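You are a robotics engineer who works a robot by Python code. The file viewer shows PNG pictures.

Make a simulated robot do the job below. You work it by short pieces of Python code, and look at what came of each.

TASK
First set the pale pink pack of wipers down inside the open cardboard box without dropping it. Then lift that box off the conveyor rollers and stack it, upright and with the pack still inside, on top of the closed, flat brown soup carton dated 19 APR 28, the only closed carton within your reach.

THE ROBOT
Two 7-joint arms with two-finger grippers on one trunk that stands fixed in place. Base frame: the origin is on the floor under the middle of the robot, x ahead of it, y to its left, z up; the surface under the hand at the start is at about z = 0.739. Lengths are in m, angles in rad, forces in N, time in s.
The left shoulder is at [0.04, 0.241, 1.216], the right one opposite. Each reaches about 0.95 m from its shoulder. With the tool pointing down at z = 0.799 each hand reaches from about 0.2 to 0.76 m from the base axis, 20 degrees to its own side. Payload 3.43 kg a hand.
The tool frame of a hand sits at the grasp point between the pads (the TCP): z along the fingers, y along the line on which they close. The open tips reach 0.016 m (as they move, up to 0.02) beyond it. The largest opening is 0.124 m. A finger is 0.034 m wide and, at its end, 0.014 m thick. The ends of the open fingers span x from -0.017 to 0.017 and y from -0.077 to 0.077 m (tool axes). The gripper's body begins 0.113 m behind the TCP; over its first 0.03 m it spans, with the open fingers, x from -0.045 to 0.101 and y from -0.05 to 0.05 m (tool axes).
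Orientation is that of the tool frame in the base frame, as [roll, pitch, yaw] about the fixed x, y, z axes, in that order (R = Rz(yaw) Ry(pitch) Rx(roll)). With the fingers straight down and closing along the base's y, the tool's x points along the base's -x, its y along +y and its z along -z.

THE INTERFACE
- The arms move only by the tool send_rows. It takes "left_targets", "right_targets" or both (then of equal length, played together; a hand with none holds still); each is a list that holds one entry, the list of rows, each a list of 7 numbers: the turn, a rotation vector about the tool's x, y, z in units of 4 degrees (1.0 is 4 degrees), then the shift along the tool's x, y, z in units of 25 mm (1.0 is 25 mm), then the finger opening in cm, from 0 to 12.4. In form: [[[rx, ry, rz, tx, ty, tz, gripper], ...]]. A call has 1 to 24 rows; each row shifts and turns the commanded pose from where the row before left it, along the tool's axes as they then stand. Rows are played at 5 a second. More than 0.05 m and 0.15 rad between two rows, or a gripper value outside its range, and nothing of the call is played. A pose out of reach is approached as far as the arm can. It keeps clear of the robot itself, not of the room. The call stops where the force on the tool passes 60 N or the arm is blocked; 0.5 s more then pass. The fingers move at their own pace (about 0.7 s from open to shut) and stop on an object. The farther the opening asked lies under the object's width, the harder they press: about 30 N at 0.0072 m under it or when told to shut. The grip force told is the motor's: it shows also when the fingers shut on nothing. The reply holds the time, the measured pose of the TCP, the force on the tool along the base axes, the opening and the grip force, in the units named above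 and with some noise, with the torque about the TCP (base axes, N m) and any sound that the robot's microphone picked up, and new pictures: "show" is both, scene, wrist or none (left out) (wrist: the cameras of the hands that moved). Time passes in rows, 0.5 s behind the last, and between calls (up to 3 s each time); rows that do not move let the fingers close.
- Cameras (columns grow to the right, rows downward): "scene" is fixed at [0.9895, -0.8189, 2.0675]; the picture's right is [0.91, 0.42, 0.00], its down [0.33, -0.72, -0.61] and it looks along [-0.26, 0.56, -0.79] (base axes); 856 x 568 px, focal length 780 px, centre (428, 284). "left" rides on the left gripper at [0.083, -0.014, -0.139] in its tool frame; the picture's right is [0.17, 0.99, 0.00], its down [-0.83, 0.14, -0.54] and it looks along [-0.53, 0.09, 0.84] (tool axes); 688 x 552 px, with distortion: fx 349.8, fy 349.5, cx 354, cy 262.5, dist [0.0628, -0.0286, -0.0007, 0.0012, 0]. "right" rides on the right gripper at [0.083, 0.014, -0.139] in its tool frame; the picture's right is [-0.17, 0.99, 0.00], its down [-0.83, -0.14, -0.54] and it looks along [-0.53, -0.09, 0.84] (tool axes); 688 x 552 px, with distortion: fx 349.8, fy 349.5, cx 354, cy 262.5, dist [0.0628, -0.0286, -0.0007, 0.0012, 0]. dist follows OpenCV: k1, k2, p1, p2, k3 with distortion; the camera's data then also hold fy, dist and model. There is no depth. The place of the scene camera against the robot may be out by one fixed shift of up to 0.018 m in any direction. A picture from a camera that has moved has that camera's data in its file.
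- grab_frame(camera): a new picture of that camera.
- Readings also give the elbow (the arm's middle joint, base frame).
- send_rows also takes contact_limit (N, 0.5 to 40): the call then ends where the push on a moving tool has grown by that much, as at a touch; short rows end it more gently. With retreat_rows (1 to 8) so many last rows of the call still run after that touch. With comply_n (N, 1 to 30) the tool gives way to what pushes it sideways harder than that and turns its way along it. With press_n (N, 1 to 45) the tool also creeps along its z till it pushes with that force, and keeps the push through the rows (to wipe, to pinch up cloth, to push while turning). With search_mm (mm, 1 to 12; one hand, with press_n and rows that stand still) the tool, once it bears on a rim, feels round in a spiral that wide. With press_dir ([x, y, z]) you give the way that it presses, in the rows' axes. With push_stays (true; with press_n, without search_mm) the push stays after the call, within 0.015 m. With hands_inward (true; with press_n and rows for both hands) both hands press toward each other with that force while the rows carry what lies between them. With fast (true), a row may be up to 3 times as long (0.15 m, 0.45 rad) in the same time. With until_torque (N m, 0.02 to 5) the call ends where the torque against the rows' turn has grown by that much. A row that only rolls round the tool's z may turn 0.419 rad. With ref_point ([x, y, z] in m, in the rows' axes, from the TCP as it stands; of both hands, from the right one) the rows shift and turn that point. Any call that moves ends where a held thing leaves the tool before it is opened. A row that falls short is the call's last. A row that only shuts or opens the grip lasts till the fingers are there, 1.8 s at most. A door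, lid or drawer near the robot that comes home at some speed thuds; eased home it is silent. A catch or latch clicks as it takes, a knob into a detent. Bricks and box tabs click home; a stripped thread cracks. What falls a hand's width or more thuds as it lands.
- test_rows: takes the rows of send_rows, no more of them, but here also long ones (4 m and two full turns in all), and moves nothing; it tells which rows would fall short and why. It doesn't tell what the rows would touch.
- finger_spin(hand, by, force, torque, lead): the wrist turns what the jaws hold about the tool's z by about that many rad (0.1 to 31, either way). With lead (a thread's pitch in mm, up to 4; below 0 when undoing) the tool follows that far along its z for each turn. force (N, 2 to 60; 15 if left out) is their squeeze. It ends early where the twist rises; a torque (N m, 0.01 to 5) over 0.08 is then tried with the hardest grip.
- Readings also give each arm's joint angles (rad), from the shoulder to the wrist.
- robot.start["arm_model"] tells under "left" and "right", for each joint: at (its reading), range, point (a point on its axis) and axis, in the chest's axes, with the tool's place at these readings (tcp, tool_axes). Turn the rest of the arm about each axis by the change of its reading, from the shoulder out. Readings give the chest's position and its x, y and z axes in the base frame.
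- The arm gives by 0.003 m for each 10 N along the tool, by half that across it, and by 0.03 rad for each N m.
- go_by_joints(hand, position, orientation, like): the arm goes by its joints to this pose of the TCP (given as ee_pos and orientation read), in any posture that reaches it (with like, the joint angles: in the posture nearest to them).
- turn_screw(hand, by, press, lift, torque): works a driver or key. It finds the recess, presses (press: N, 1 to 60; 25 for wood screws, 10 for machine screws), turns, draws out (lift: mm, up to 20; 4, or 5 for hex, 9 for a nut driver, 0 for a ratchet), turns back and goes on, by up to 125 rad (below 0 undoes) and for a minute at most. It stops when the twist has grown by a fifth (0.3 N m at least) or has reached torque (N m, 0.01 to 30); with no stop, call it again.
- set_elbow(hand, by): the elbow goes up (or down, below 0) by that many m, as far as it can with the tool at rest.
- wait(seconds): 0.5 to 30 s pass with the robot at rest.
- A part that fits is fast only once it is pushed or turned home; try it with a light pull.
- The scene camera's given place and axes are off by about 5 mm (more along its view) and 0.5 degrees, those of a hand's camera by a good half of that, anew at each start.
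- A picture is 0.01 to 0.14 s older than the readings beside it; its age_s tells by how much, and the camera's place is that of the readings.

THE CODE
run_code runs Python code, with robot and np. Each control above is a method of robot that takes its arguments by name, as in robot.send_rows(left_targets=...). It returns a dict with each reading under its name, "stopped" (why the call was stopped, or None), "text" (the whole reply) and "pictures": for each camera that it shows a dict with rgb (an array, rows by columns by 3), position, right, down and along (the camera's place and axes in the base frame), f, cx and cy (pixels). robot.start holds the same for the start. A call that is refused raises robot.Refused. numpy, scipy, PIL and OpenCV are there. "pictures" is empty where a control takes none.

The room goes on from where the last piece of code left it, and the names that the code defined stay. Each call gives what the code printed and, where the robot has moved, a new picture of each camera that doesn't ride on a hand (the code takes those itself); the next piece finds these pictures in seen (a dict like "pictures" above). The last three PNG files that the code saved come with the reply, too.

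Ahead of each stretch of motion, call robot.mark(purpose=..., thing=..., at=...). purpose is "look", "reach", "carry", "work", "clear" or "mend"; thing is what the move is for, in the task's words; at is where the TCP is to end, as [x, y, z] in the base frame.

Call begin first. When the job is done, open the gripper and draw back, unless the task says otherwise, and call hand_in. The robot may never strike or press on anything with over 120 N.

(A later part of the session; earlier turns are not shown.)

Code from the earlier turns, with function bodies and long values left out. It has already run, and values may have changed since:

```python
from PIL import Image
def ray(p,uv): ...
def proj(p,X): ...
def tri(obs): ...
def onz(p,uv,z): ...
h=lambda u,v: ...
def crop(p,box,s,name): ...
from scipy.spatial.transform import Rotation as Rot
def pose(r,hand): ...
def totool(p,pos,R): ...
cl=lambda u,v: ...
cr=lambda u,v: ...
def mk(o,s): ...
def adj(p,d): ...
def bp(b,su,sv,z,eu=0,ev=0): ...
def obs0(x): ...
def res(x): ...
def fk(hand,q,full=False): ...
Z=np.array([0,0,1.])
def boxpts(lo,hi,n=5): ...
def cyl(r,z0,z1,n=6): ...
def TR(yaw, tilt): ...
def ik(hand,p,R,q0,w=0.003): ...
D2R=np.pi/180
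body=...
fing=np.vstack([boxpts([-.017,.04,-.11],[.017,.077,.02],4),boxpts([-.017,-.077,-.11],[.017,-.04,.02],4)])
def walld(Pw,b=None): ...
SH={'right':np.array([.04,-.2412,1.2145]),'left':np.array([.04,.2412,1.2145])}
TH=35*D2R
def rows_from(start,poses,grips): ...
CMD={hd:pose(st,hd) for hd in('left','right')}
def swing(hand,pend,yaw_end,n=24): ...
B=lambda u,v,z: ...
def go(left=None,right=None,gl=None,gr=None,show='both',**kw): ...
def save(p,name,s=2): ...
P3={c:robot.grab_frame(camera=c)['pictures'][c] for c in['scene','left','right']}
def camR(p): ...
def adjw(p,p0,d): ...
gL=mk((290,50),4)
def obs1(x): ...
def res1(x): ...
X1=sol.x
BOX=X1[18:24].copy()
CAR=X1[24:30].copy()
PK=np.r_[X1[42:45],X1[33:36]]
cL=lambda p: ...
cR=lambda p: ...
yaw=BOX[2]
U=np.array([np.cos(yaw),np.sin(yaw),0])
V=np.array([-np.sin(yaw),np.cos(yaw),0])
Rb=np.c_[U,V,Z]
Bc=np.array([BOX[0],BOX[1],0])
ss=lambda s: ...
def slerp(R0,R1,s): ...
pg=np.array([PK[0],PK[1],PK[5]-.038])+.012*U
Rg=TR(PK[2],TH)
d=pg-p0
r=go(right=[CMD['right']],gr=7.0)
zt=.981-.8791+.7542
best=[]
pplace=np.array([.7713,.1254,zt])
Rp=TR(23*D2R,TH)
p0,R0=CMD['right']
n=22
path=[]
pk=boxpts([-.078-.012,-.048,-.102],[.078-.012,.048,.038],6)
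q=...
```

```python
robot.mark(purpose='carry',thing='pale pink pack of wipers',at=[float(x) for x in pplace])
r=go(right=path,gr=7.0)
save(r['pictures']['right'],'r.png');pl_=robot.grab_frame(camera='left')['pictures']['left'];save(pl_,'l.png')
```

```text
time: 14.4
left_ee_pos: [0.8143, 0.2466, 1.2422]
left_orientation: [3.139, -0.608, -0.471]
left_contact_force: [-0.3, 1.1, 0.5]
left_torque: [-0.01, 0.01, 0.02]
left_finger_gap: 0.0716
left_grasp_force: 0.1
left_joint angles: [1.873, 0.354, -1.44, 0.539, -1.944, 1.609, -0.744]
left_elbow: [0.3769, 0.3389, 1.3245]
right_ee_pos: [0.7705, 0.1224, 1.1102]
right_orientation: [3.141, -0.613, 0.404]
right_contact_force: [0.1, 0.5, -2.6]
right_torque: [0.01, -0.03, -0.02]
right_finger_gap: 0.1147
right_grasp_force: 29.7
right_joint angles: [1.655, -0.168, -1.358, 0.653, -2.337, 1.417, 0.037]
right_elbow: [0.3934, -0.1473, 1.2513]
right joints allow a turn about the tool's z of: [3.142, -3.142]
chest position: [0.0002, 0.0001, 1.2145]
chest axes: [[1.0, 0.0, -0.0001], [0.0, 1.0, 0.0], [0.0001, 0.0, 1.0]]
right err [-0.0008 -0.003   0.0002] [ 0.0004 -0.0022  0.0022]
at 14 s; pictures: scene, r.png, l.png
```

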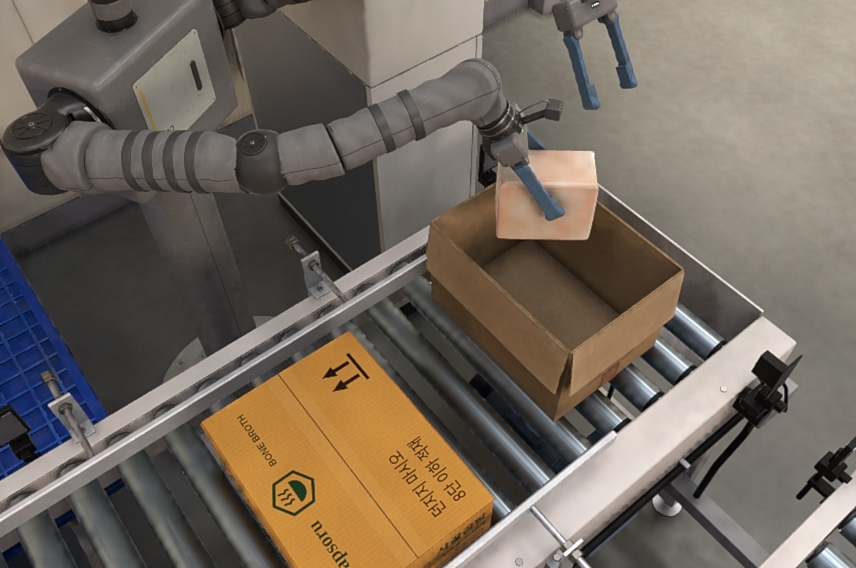

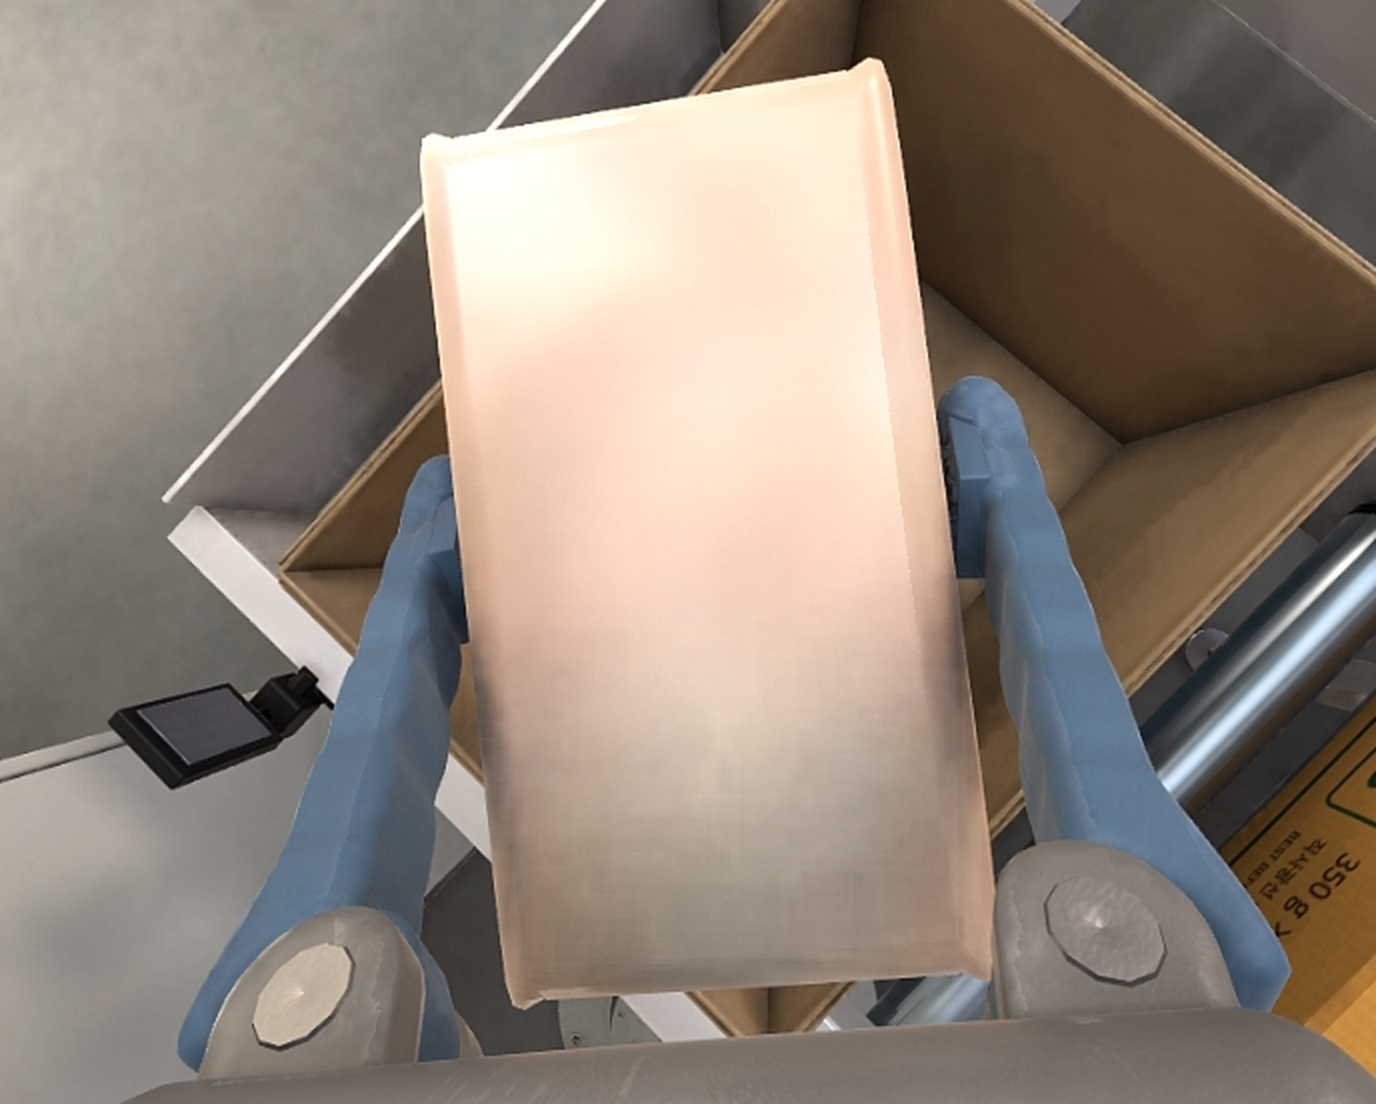

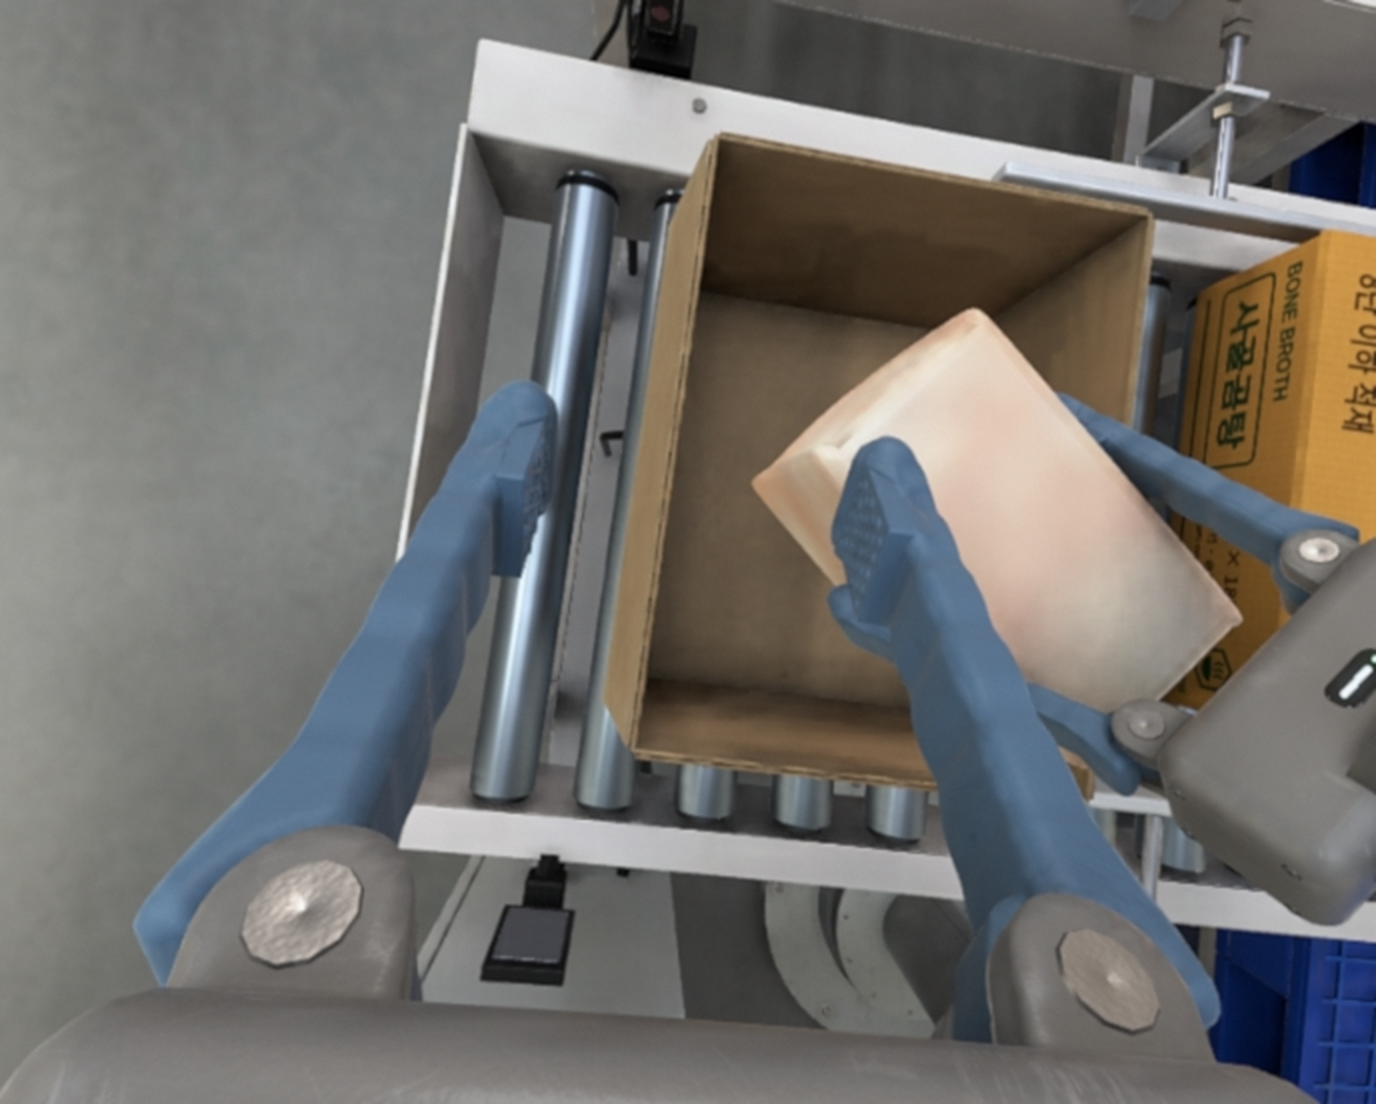

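```python
p0,R0=CMD['right'];n=11;pe=pplace+.017*Z
path=[(p0+(pe-p0)*ss(i/n),Rp) for i in range(1,n+1)]
r=go(right=path,gr=7.0)
pl_=robot.grab_frame(camera='left')['pictures']['left'];save(pl_,'l.png');crop(r['pictures']['scene'],(340,110,700,430),4,'a.png')
```

```text
time: 17.0
left_ee_pos: [0.8143, 0.2467, 1.2422]
left_orientation: [3.139, -0.608, -0.471]
left_contact_force: [0.7, 1.1, -0.5]
left_torque: [0.0, 0.01, -0.02]
left_finger_gap: 0.0716
left_grasp_force: 0.0
left_joint angles: [1.873, 0.354, -1.44, 0.539, -1.944, 1.609, -0.744]
left_elbow: [0.3769, 0.3389, 1.3245]
right_ee_pos: [0.7714, 0.125, 0.8737]
right_orientation: [3.14, -0.614, 0.402]
right_contact_force: [-0.1, -0.2, -2.2]
right_torque: [-0.01, -0.01, 0.02]
right_finger_gap: 0.1147
right_grasp_force: 30.0
right_joint angles: [1.288, -0.222, -1.382, 0.524, -2.452, 1.033, 0.162]
right_elbow: [0.381, -0.1285, 1.1236]
right joints allow a turn about the tool's z of: [2.967, -3.142]
chest position: [0.0002, 0.0002, 1.2145]
chest axes: [[1.0, 0.0, -0.0001], [0.0, 1.0, -0.0001], [0.0001, 0.0001, 1.0]]
right err [ 0.0001 -0.0004  0.0006] [ 0.     -0.0034 -0.0003]
at 17 s; pictures: scene, l.png, a.png
```

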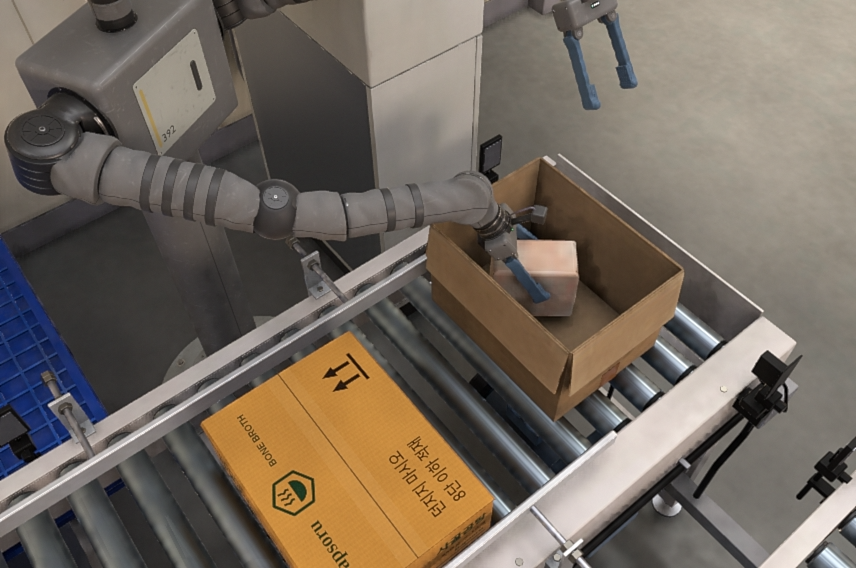

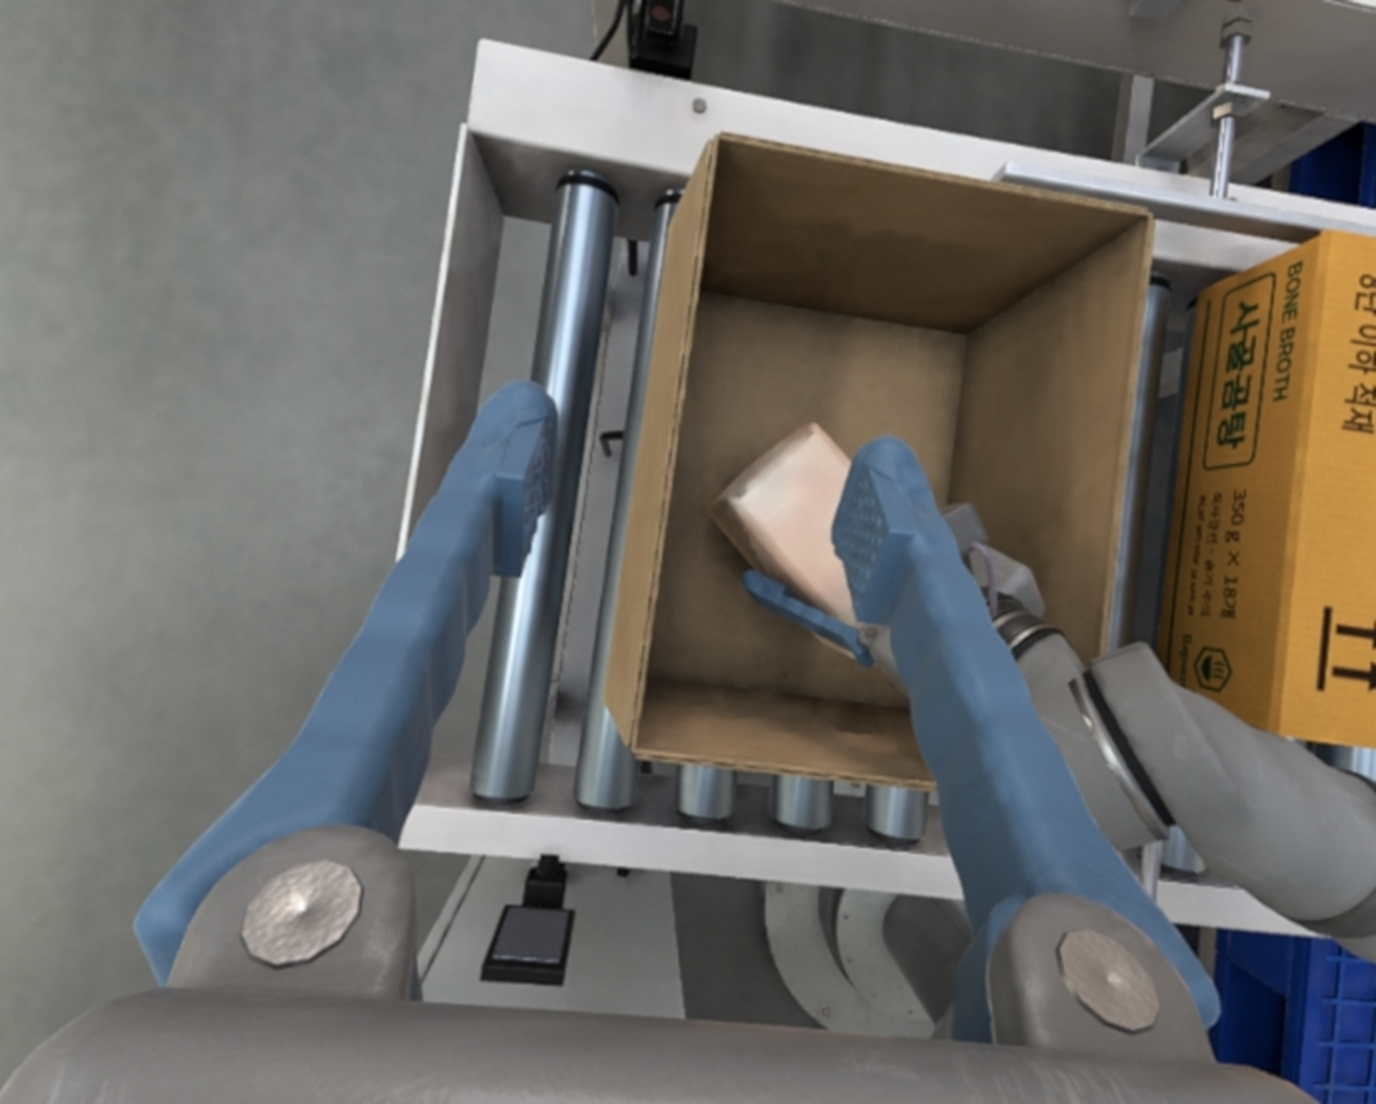

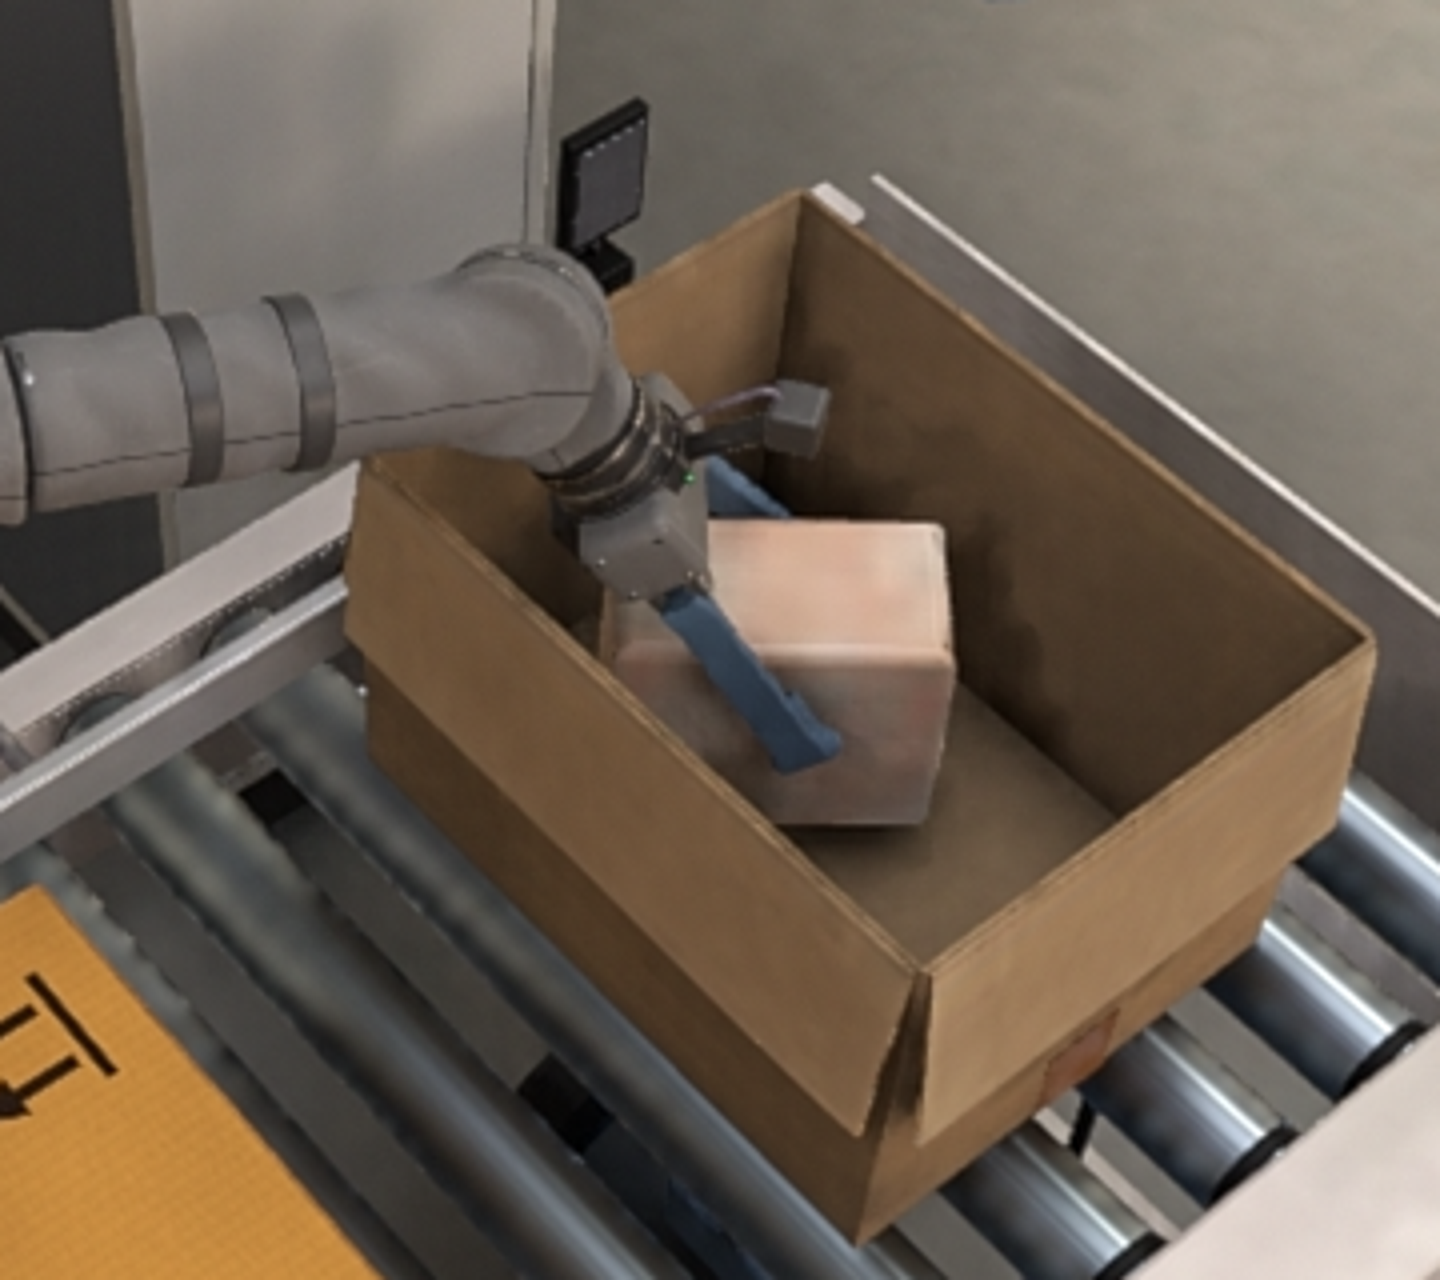

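```python
p0,R0=CMD['right']
dz=np.cumsum([.004,.004,.003]+[.002]*9)
r=go(right=[(p0-d*Z,Rp) for d in dz],gr=7.0,contact_limit=3.5)
save(r['pictures']['right'],'r.png');crop(r['pictures']['scene'],(340,110,700,430),4,'a.png')
```

```text
time: 19.3
left_ee_pos: [0.8142, 0.2466, 1.2422]
left_orientation: [3.139, -0.608, -0.471]
left_contact_force: [0.3, 1.2, 1.0]
left_torque: [0.01, 0.01, 0.0]
left_finger_gap: 0.0716
left_grasp_force: 0.1
left_joint angles: [1.873, 0.354, -1.438, 0.539, -1.944, 1.609, -0.744]
left_elbow: [0.3769, 0.3389, 1.3245]
right_ee_pos: [0.7709, 0.1246, 0.8569]
right_orientation: [3.14, -0.61, 0.403]
right_contact_force: [-0.2, -0.2, -1.0]
right_torque: [-0.09, 0.05, 0.01]
right_finger_gap: 0.1147
right_grasp_force: 29.1
right_joint angles: [1.267, -0.255, -1.374, 0.445, -2.435, 0.988, 0.134]
right_elbow: [0.373, -0.1214, 1.1154]
right joints allow a turn about the tool's z of: [2.967, -3.142]
chest position: [0.0001, 0.0002, 1.2145]
chest axes: [[1.0, 0.0, 0.0], [0.0, 1.0, -0.0001], [0.0, 0.0001, 1.0]]
stopped in row 9 (right hand): the force on the tool changed by as much as was asked; the commanded pose now lies on the row's line, as far along as the tool got
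right err [-0.0004 -0.0008  0.0128] [-0.0015  0.0003  0.0007]
at 19 s; pictures: scene, r.png, a.png
```

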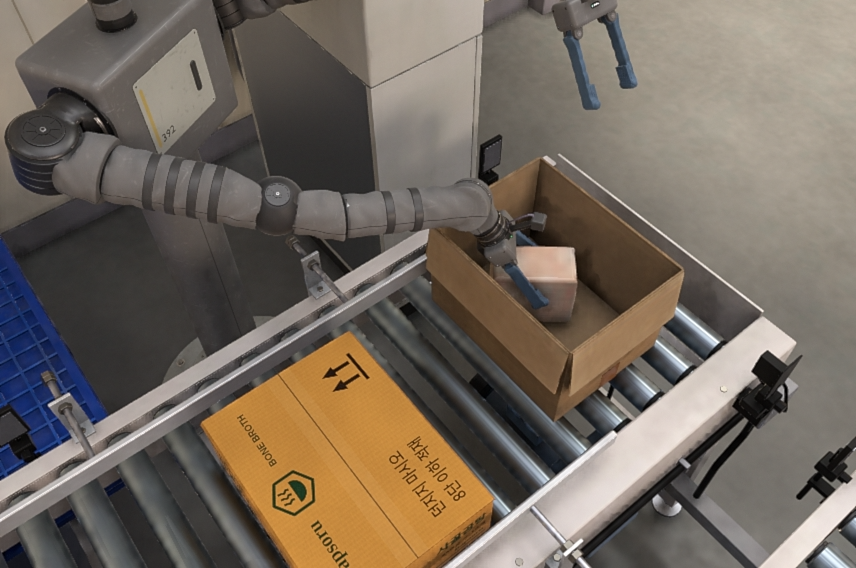

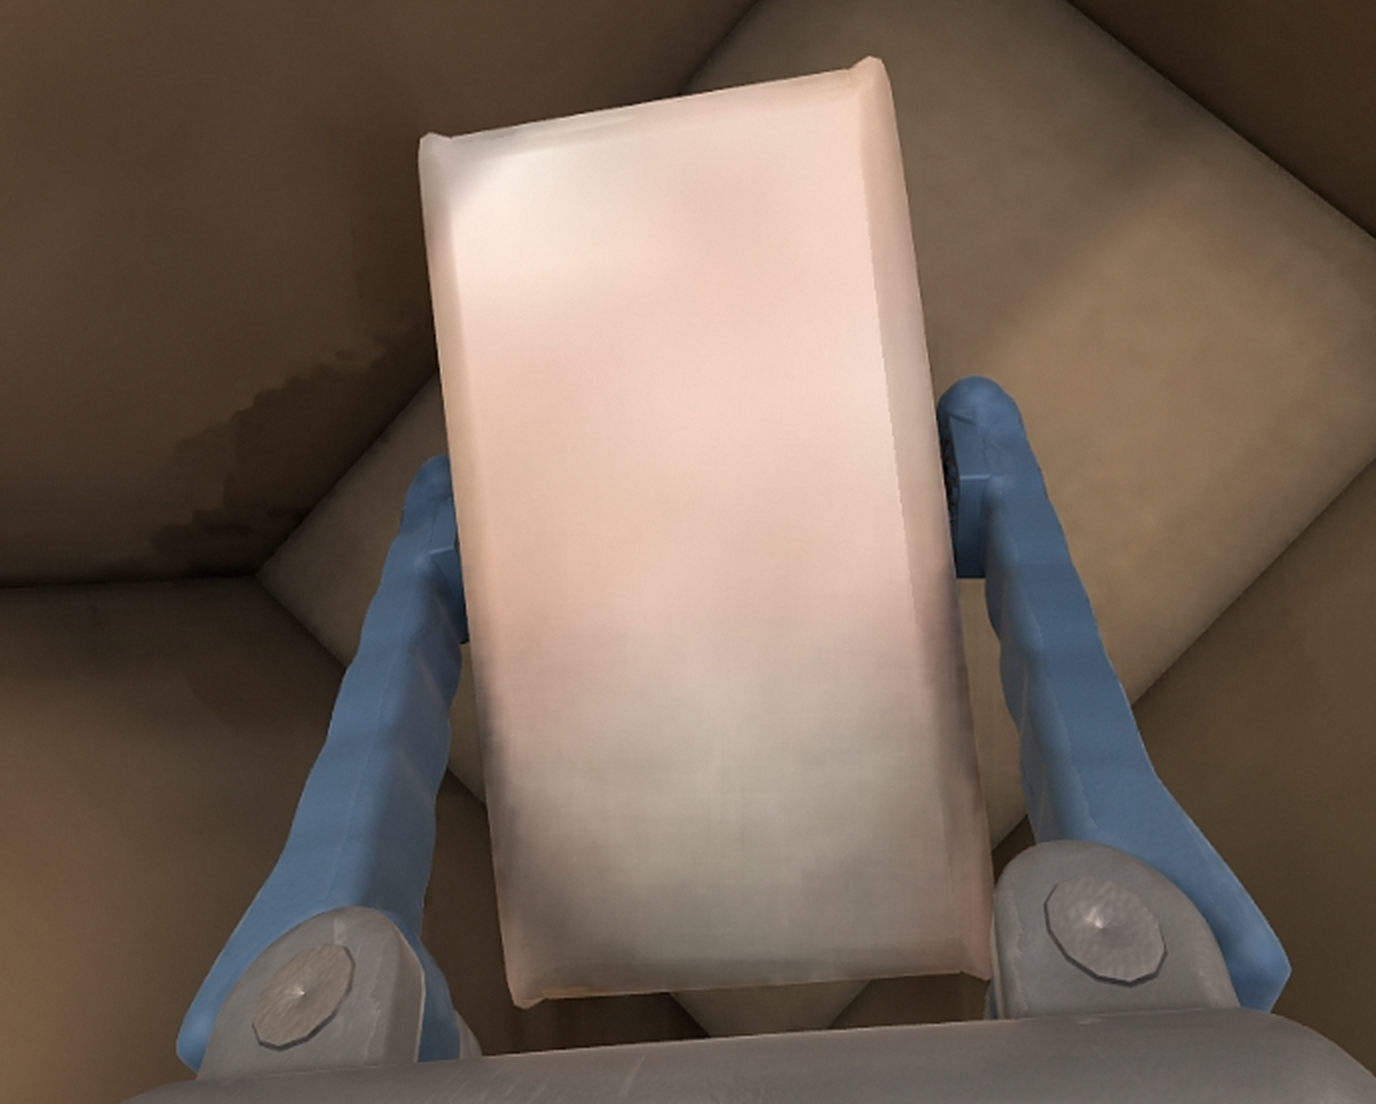

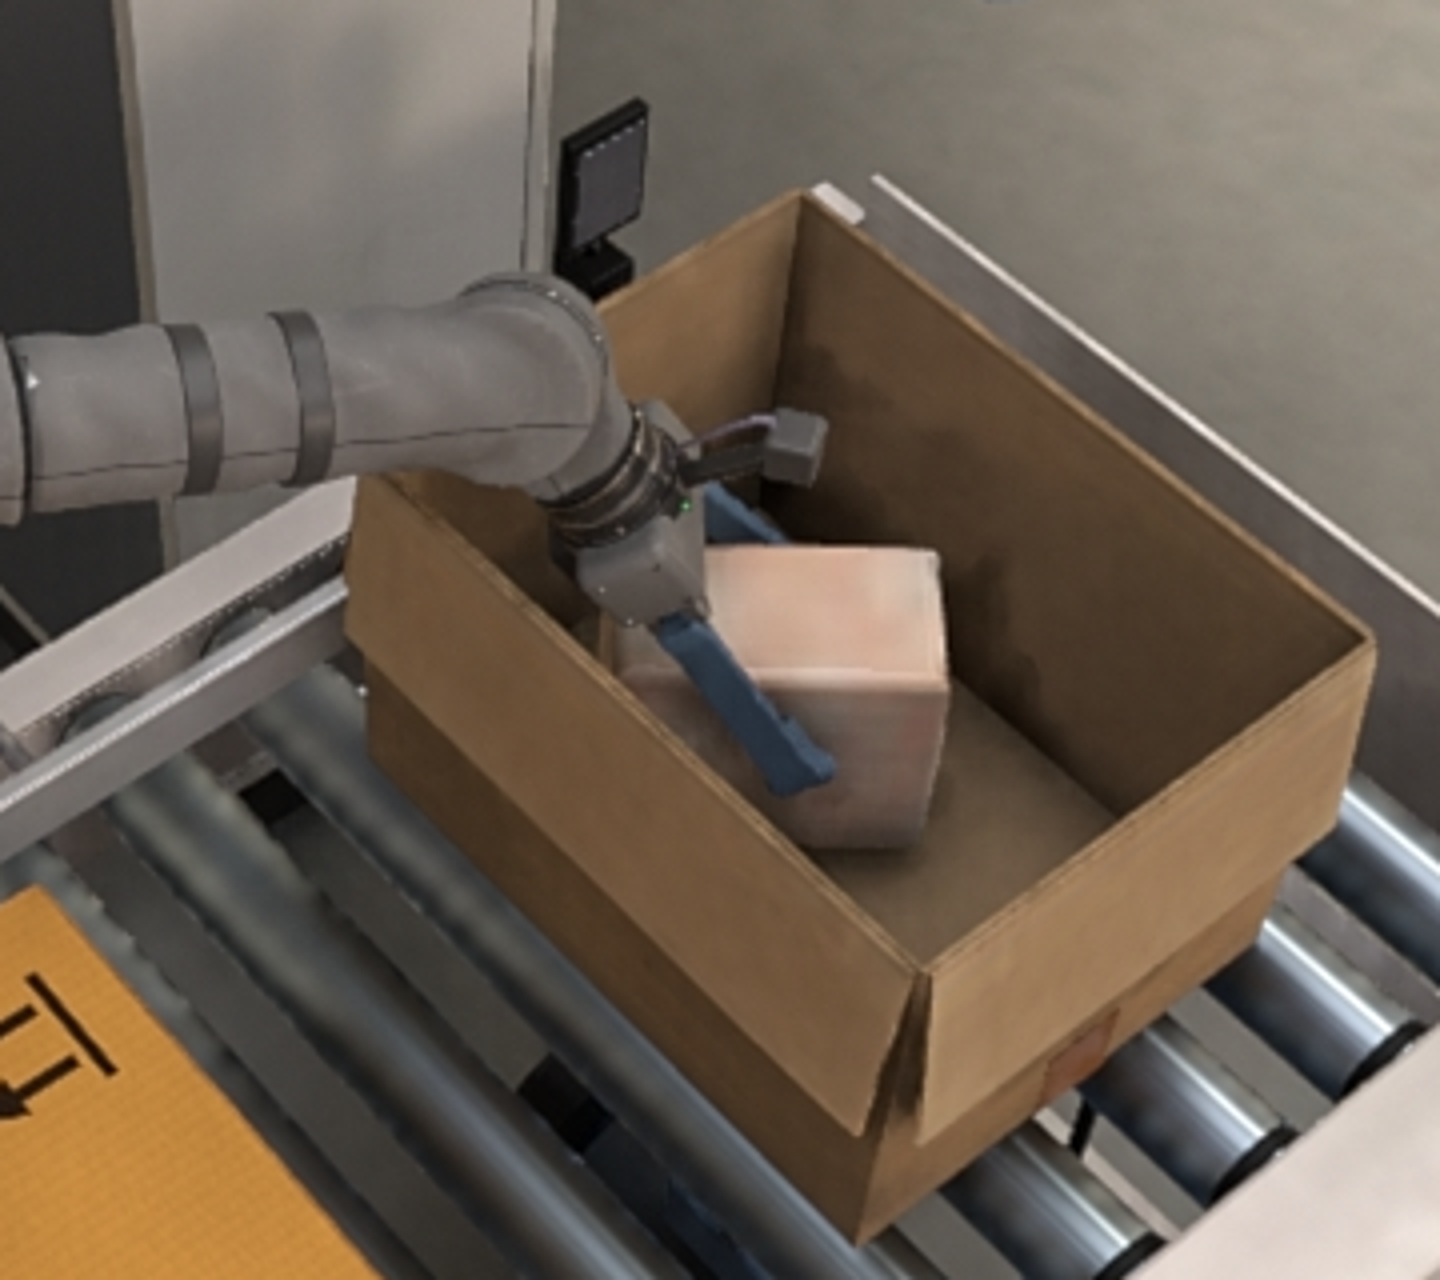

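```python
CMD['right']=(np.array([pplace[0],pplace[1],.8565]),Rp)
l=cL(P3['left'])
for z in(.855,.867):print('left flap',(onz(l,gL(50,1200),z)-Bc)@Rb)
print('rim outer',(onz(l,gL(100,1298),BOX[5])-Bc)@Rb,(onz(l,gL(1144,234),BOX[5])-Bc)@Rb)
Rw=TR(yaw,33*D2R);UG=-.026;VG=.141;ZG=.954
gLp=B(UG,VG,ZG);gRp=B(UG,-VG,ZG)
p0,R0=CMD['right'];n=7
path1=[(p0,R0)]+[(p0+(.99-p0[2])*ss(i/n)*Z,R0) for i in range(1,n+1)]
n=12;p1=path1[-1][0];pe=gRp+Z*(1.04-ZG);pR2=[];pL2=[]
pl0,Rl0=CMD['left'];ple=gLp+Z*(1.04-ZG)
for i in range(1,n+1):
    s=i/n;e=ss(s);p=p1+(pe-p1)*e;p[2]=p1[2]+(1.04-p1[2])*ss(s/.42);pR2.append((p,slerp(R0,Rw,e)))
    p=pl0+(ple-pl0)*e;pL2.append((p,slerp(Rl0,Rw,e)))
fing7=np.vstack([boxpts([-.017,.035,-.11],[.017,.052,.02],4),boxpts([-.017,-.052,-.11],[.017,-.035,.02],4)])
print([round(np.abs(walld(np.vstack([body,fing7])@R.T+p)).min(),3) for p,R in pR2])
Cc=np.array([CAR[0],CAR[1],0]);dyaw=CAR[2]-BOX[2];LIFT=CAR[5]-X1[36]
def carry(p,R,e,dz):
    Q=Rot.from_euler('z',dyaw*e).as_matrix();return (Bc+(Cc-Bc)*e+Q@(p-Bc)+dz*Z,Q@R)
def cabd(q):
    _,_,pts,ax=fk('left',q,True);a=pts[1];d=-ax[2];c=np.array([.2512,.4184]);t=np.linspace(0,.37,38)
    return np.linalg.norm((a+t[:,None]*d)[:,:2]-c,axis=1).min()
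tail=lambda g:[(g,Rw)]+[carry(g,Rw,e,dz) for e,dz in[(0,.06),(.1,.13),(.3,.165),(.6,.165),(1,.16),(1,LIFT-.01)]]
q=np.array(r['left_joint angles'])
for p,R in pL2[1::2]+tail(gLp):
    q,e=ik('left',p,R,q);print(p,q,round(e,4),round(np.linalg.norm(p-.245*R[:,2]-SH['left']),3),round(cabd(q),3))
sR=[path1[-1]]+pR2[1::2]+tail(gRp);sL=[CMD['left']]+pL2[1::2]+tail(gLp)
print(robot.test_rows(left_targets=[rows_from(CMD['left'],sL,7.)],right_targets=[rows_from(CMD['right'],sR,7.)])['text'])
```

```text
left flap [-0.1835  0.1602  0.855 ]
left flap [-0.181  0.16   0.867]
rim outer [-0.1812  0.1399  0.9888] [ 0.1803 -0.1395  0.9888]
[np.float64(0.073), np.float64(0.081), np.float64(0.078), np.float64(0.067), np.float64(0.05), np.float64(0.033), np.float64(0.025), np.float64(0.025), np.float64(0.026), np.float64(0.032), np.float64(0.038), np.float64(0.038)]
[0.8161 0.2454 1.2252] [ 1.848   0.3698 -1.4335  0.5752 -1.9461  1.5819 -0.7173] 0.0 0.688 0.085
[0.8213 0.2433 1.1881] [ 1.7882  0.394  -1.4247  0.6346 -1.9494  1.523  -0.6684] 0.0 0.684 0.08
[0.8281 0.2405 1.14  ] [ 1.7129  0.4046 -1.4153  0.6688 -1.9519  1.4495 -0.6286] 0.0 0.681 0.079
[0.8349 0.2376 1.0919] [ 1.6403  0.3956 -1.4065  0.6621 -1.9507  1.3783 -0.6116] 0.0 0.682 0.082
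[0.8402 0.2355 1.0548] [ 1.5868  0.3749 -1.3986  0.6285 -1.9457  1.3248 -0.6152] 0.0 0.684 0.088
[0.8423 0.2346 1.04  ] [ 1.5661  0.3628 -1.395   0.6069 -1.9419  1.3037 -0.6216] 0.0 0.686 0.091
[0.8423 0.2346 0.954 ] [ 1.4352  0.3516 -1.3696  0.586  -1.9301  1.1645 -0.6098] 0.0 0.687 0.093
[0.8423 0.2346 1.014 ] [ 1.5256  0.3667 -1.3888  0.6159 -1.9409  1.2609 -0.6084] 0.0 0.685 0.09
[0.8243 0.1862 1.084 ] [ 1.6302  0.3796 -1.4262  0.7895 -1.9984  1.3617 -0.4501] 0.0 0.669 0.086
[0.7884 0.0893 1.119 ] [ 1.6904  0.3234 -1.4536  0.9866 -2.0836  1.4185 -0.1934] 0.0 0.645 0.1
[ 0.7346 -0.056   1.119 ] [ 1.7122  0.1266 -1.4812  1.0791 -2.1915  1.451   0.1018] 0.0 0.632 0.149
[ 0.6628 -0.2498  1.114 ] [ 1.7433 -0.3274 -1.5011  0.7767 -2.2408  1.4667  0.2552] 0.0 0.671 0.236
[ 0.6628 -0.2498  1.0736] [ 1.6767 -0.3108 -1.528   0.8239 -2.2776  1.4183  0.3148] 0.0 0.666 0.233
every row is in reach
at 19 s; pictures: scene
```

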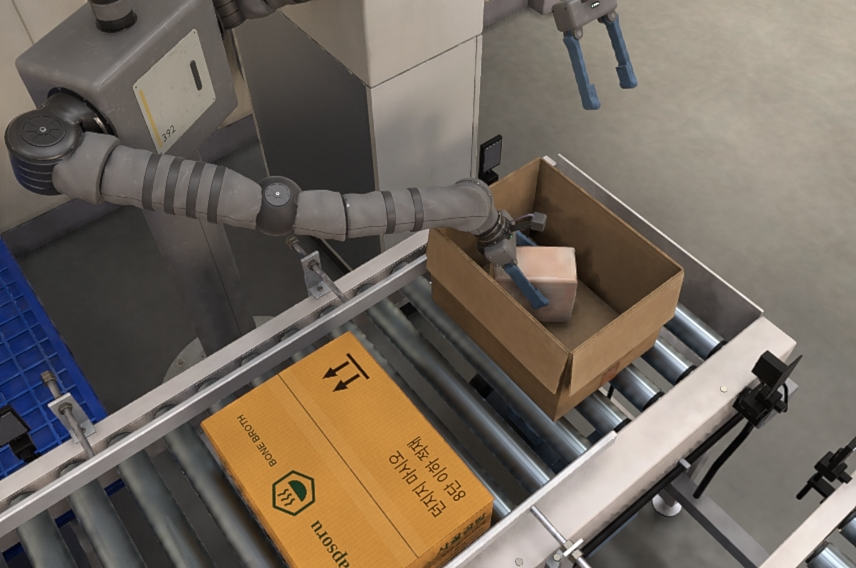

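```python
n=12;pL2=[]
for i in range(1,n+1):
    s=i/n;e2=ss(s/.62);p=pl0+(ple-pl0)*e2;p[2]=pl0[2]+(ple[2]-pl0[2])*ss(s);pL2.append((p,slerp(Rl0,Rw,e2)))
print([round(np.linalg.norm(p-.245*R[:,2]-SH['left']),3) for p,R in pL2])
robot.mark(purpose='clear',thing='pale pink pack of wipers',at=[float(x) for x in path1[-1][0]])
r=go(right=path1,gr=12.4,show='none')
if not r['stopped'] and r['right_grasp_force']<3 and np.linalg.norm(r['right_contact_force'])<2.5:
    robot.mark(purpose='reach',thing='open cardboard box',at=[float(x) for x in gRp])
    r=go(left=pL2,right=pR2,gl=7.0,gr=list(np.maximum(12.4-1.35*np.arange(1,13),7.0)))
    save(r['pictures']['right'],'r.png');save(r['pictures']['left'],'l.png')
```

```text
[np.float64(0.691), np.float64(0.692), np.float64(0.693), np.float64(0.694), np.float64(0.694), np.float64(0.694), np.float64(0.693), np.float64(0.69), np.float64(0.688), np.float64(0.687), np.float64(0.686), np.float64(0.686)]
time: 21.9
left_ee_pos: [0.8142, 0.2467, 1.2422]
left_orientation: [3.139, -0.608, -0.471]
left_contact_force: [0.2, -0.7, 0.0]
left_torque: [0.0, -0.01, 0.0]
left_finger_gap: 0.0716
left_grasp_force: 0.1
left_joint angles: [1.873, 0.354, -1.44, 0.539, -1.944, 1.609, -0.744]
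left_elbow: [0.3769, 0.3389, 1.3245]
right_ee_pos: [0.7693, 0.1259, 0.9899]
right_orientation: [3.14, -0.61, 0.403]
right_contact_force: [-0.3, -0.6, -0.5]
right_torque: [-0.02, 0.01, 0.05]
right_finger_gap: 0.1239
right_grasp_force: 0.0
right_joint angles: [1.468, -0.148, -1.401, 0.707, -2.409, 1.255, 0.161]
right_elbow: [0.3945, -0.158, 1.1854]
right joints allow a turn about the tool's z of: [2.967, -3.316]
chest position: [0.0001, 0.0001, 1.2145]
chest axes: [[1.0, 0.0, 0.0], [0.0, 1.0, 0.0], [0.0, 0.0, 1.0]]
right err [-0.002   0.0005 -0.0001] [-0.0015  0.0003  0.0007]
time: 24.7
left_ee_pos: [0.8427, 0.2341, 1.0413]
left_orientation: [3.142, -0.576, -0.467]
left_contact_force: [-0.7, -0.4, 0.6]
left_torque: [0.02, 0.03, 0.02]
left_finger_gap: 0.0716
left_grasp_force: 0.1
left_joint angles: [1.569, 0.363, -1.405, 0.609, -1.932, 1.299, -0.616]
left_elbow: [0.3925, 0.3411, 1.2194]
right_ee_pos: [0.7155, -0.0176, 1.0394]
right_orientation: [-3.138, -0.582, -0.468]
right_contact_force: [-0.2, -0.4, 0.6]
right_torque: [0.0, -0.02, -0.01]
right_finger_gap: 0.0705
right_grasp_force: 0.0
right_joint angles: [1.728, 0.054, -1.752, 1.127, -2.485, 1.765, 1.028]
right_elbow: [0.4038, -0.2294, 1.2664]
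left joints allow a turn about the tool's z of: [2.269, -3.665]
right joints allow a turn about the tool's z of: [2.094, -4.189]
chest position: [0.0001, 0.0001, 1.2145]
chest axes: [[1.0, 0.0, 0.0], [0.0, 1.0, 0.0], [0.0, 0.0, 1.0]]
left err [ 0.0004 -0.0005  0.0013] [ 0.0003 -0.0002  0.0003]
right err [ 0.0002 -0.0004 -0.0006] [-0.     -0.0067  0.001 ]
at 25 s; pictures: scene, r.png, l.png
```

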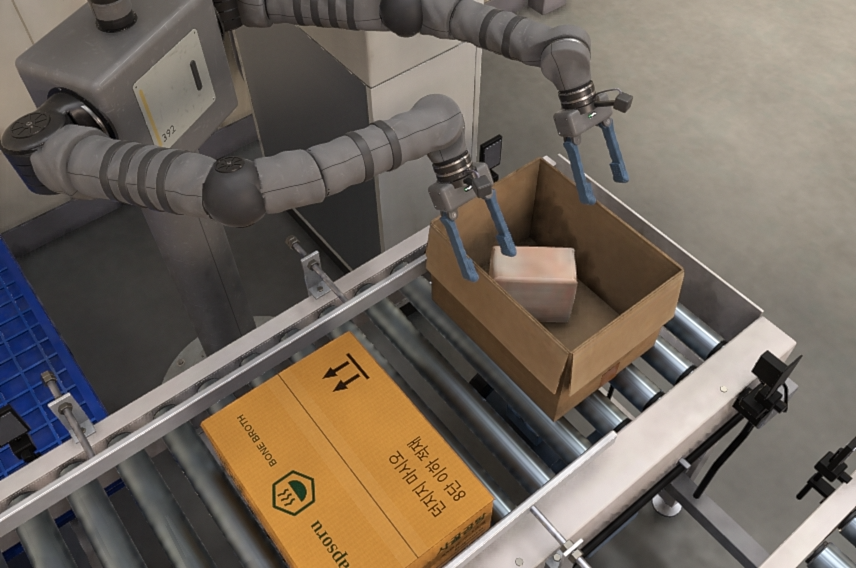

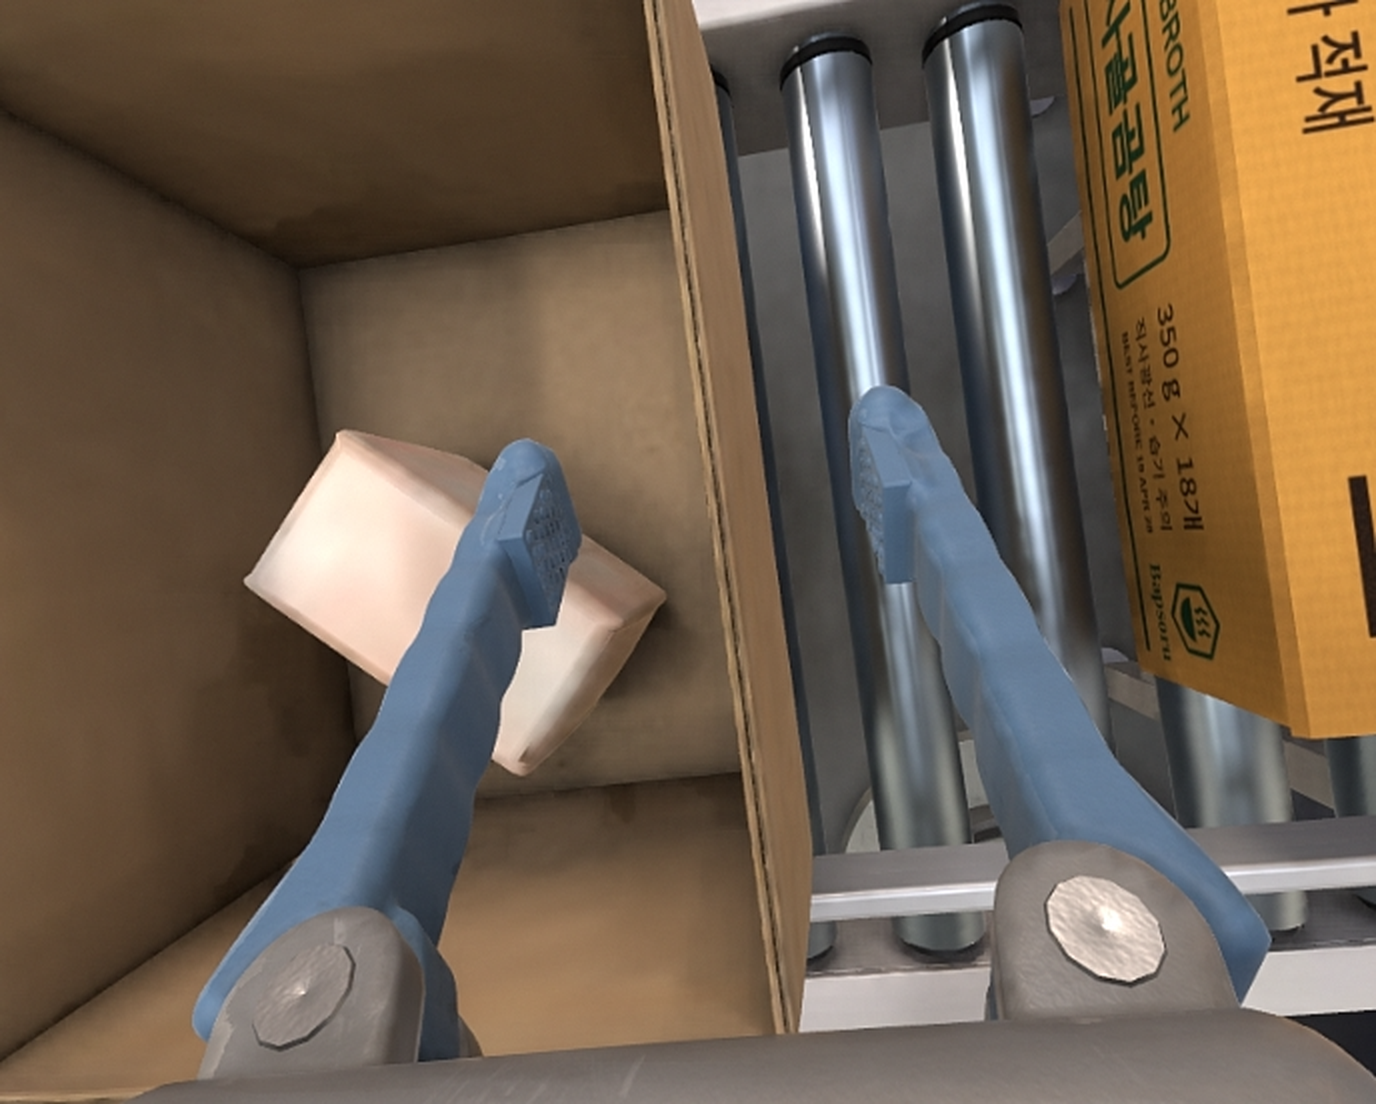

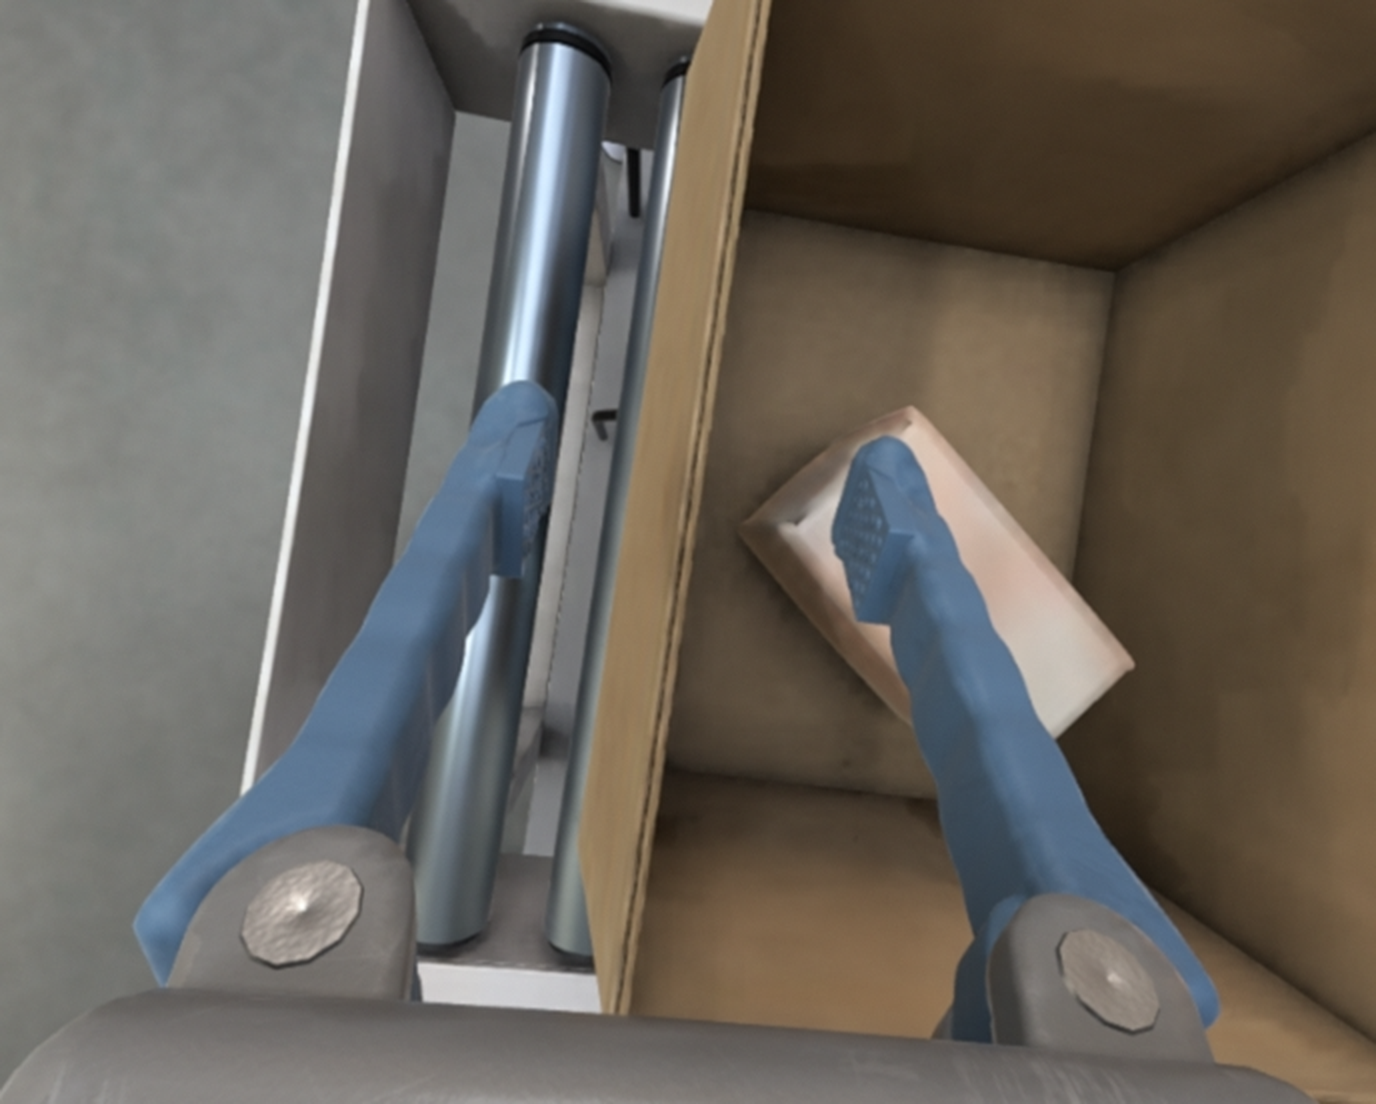

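```python
P4={c:robot.grab_frame(camera=c)['pictures'][c] for c in['scene','left','right']}
l=cL(P4['left']);rr=cR(P4['right'])
f=lambda c,uv,z:(onz(c,h(*uv),z)-Bc)@Rb
print('R inner',f(rr,(668,210),BOX[5]),f(rr,(741,772),BOX[5]),'outer top',f(rr,(686,210),BOX[5]),'flap',f(rr,(716,100),.867),f(rr,(811,850),.867))
print('L inner',f(l,(744,210),BOX[5]),f(l,(665,765),BOX[5]),'outer top',f(l,(727,210),BOX[5]),'flap',f(l,(684,100),.867),f(l,(580,840),.867))
for nm,c,a,b,hd in(('L',l,(524,475),(891,532),'left'),('R',rr,(522,538),(882,487),'right')):
    p,R=pose(r,hd);z=(p+R@[.0115,0,-.02])[2];print(nm,'pads',f(c,a,z),f(c,b,z),(p-Bc)@Rb)
print(np.abs(P4['scene']['rgb'].astype(float)-r['pictures']['scene']['rgb'])[150:420,420:690].mean())
a=Image.fromarray(np.hstack([P4['left']['rgb'],P4['right']['rgb']]));a.save('a.png')
```

```text
R inner [ 0.0675 -0.1371  0.9888] [-0.1028 -0.1368  0.9888] outer top [ 0.0665 -0.1425  0.9888] flap [ 0.1711 -0.1553  0.867 ] [-0.1822 -0.1534  0.867 ]
L inner [0.0693 0.1372 0.9888] [-0.101   0.1379  0.9888] outer top [0.0684 0.1423 0.9888] flap [0.1721 0.1624 0.867 ] [-0.1789  0.1628  0.867 ]
L pads [-0.0241  0.1785  1.0643] [-0.025   0.105   1.0643] [-0.0254  0.1407  1.0413]
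R pads [-0.0272 -0.1058  1.0624] [-0.0267 -0.1775  1.0624] [-0.0256 -0.1413  1.0394]
0.8128120713305899
at 25 s; pictures: a.png
```

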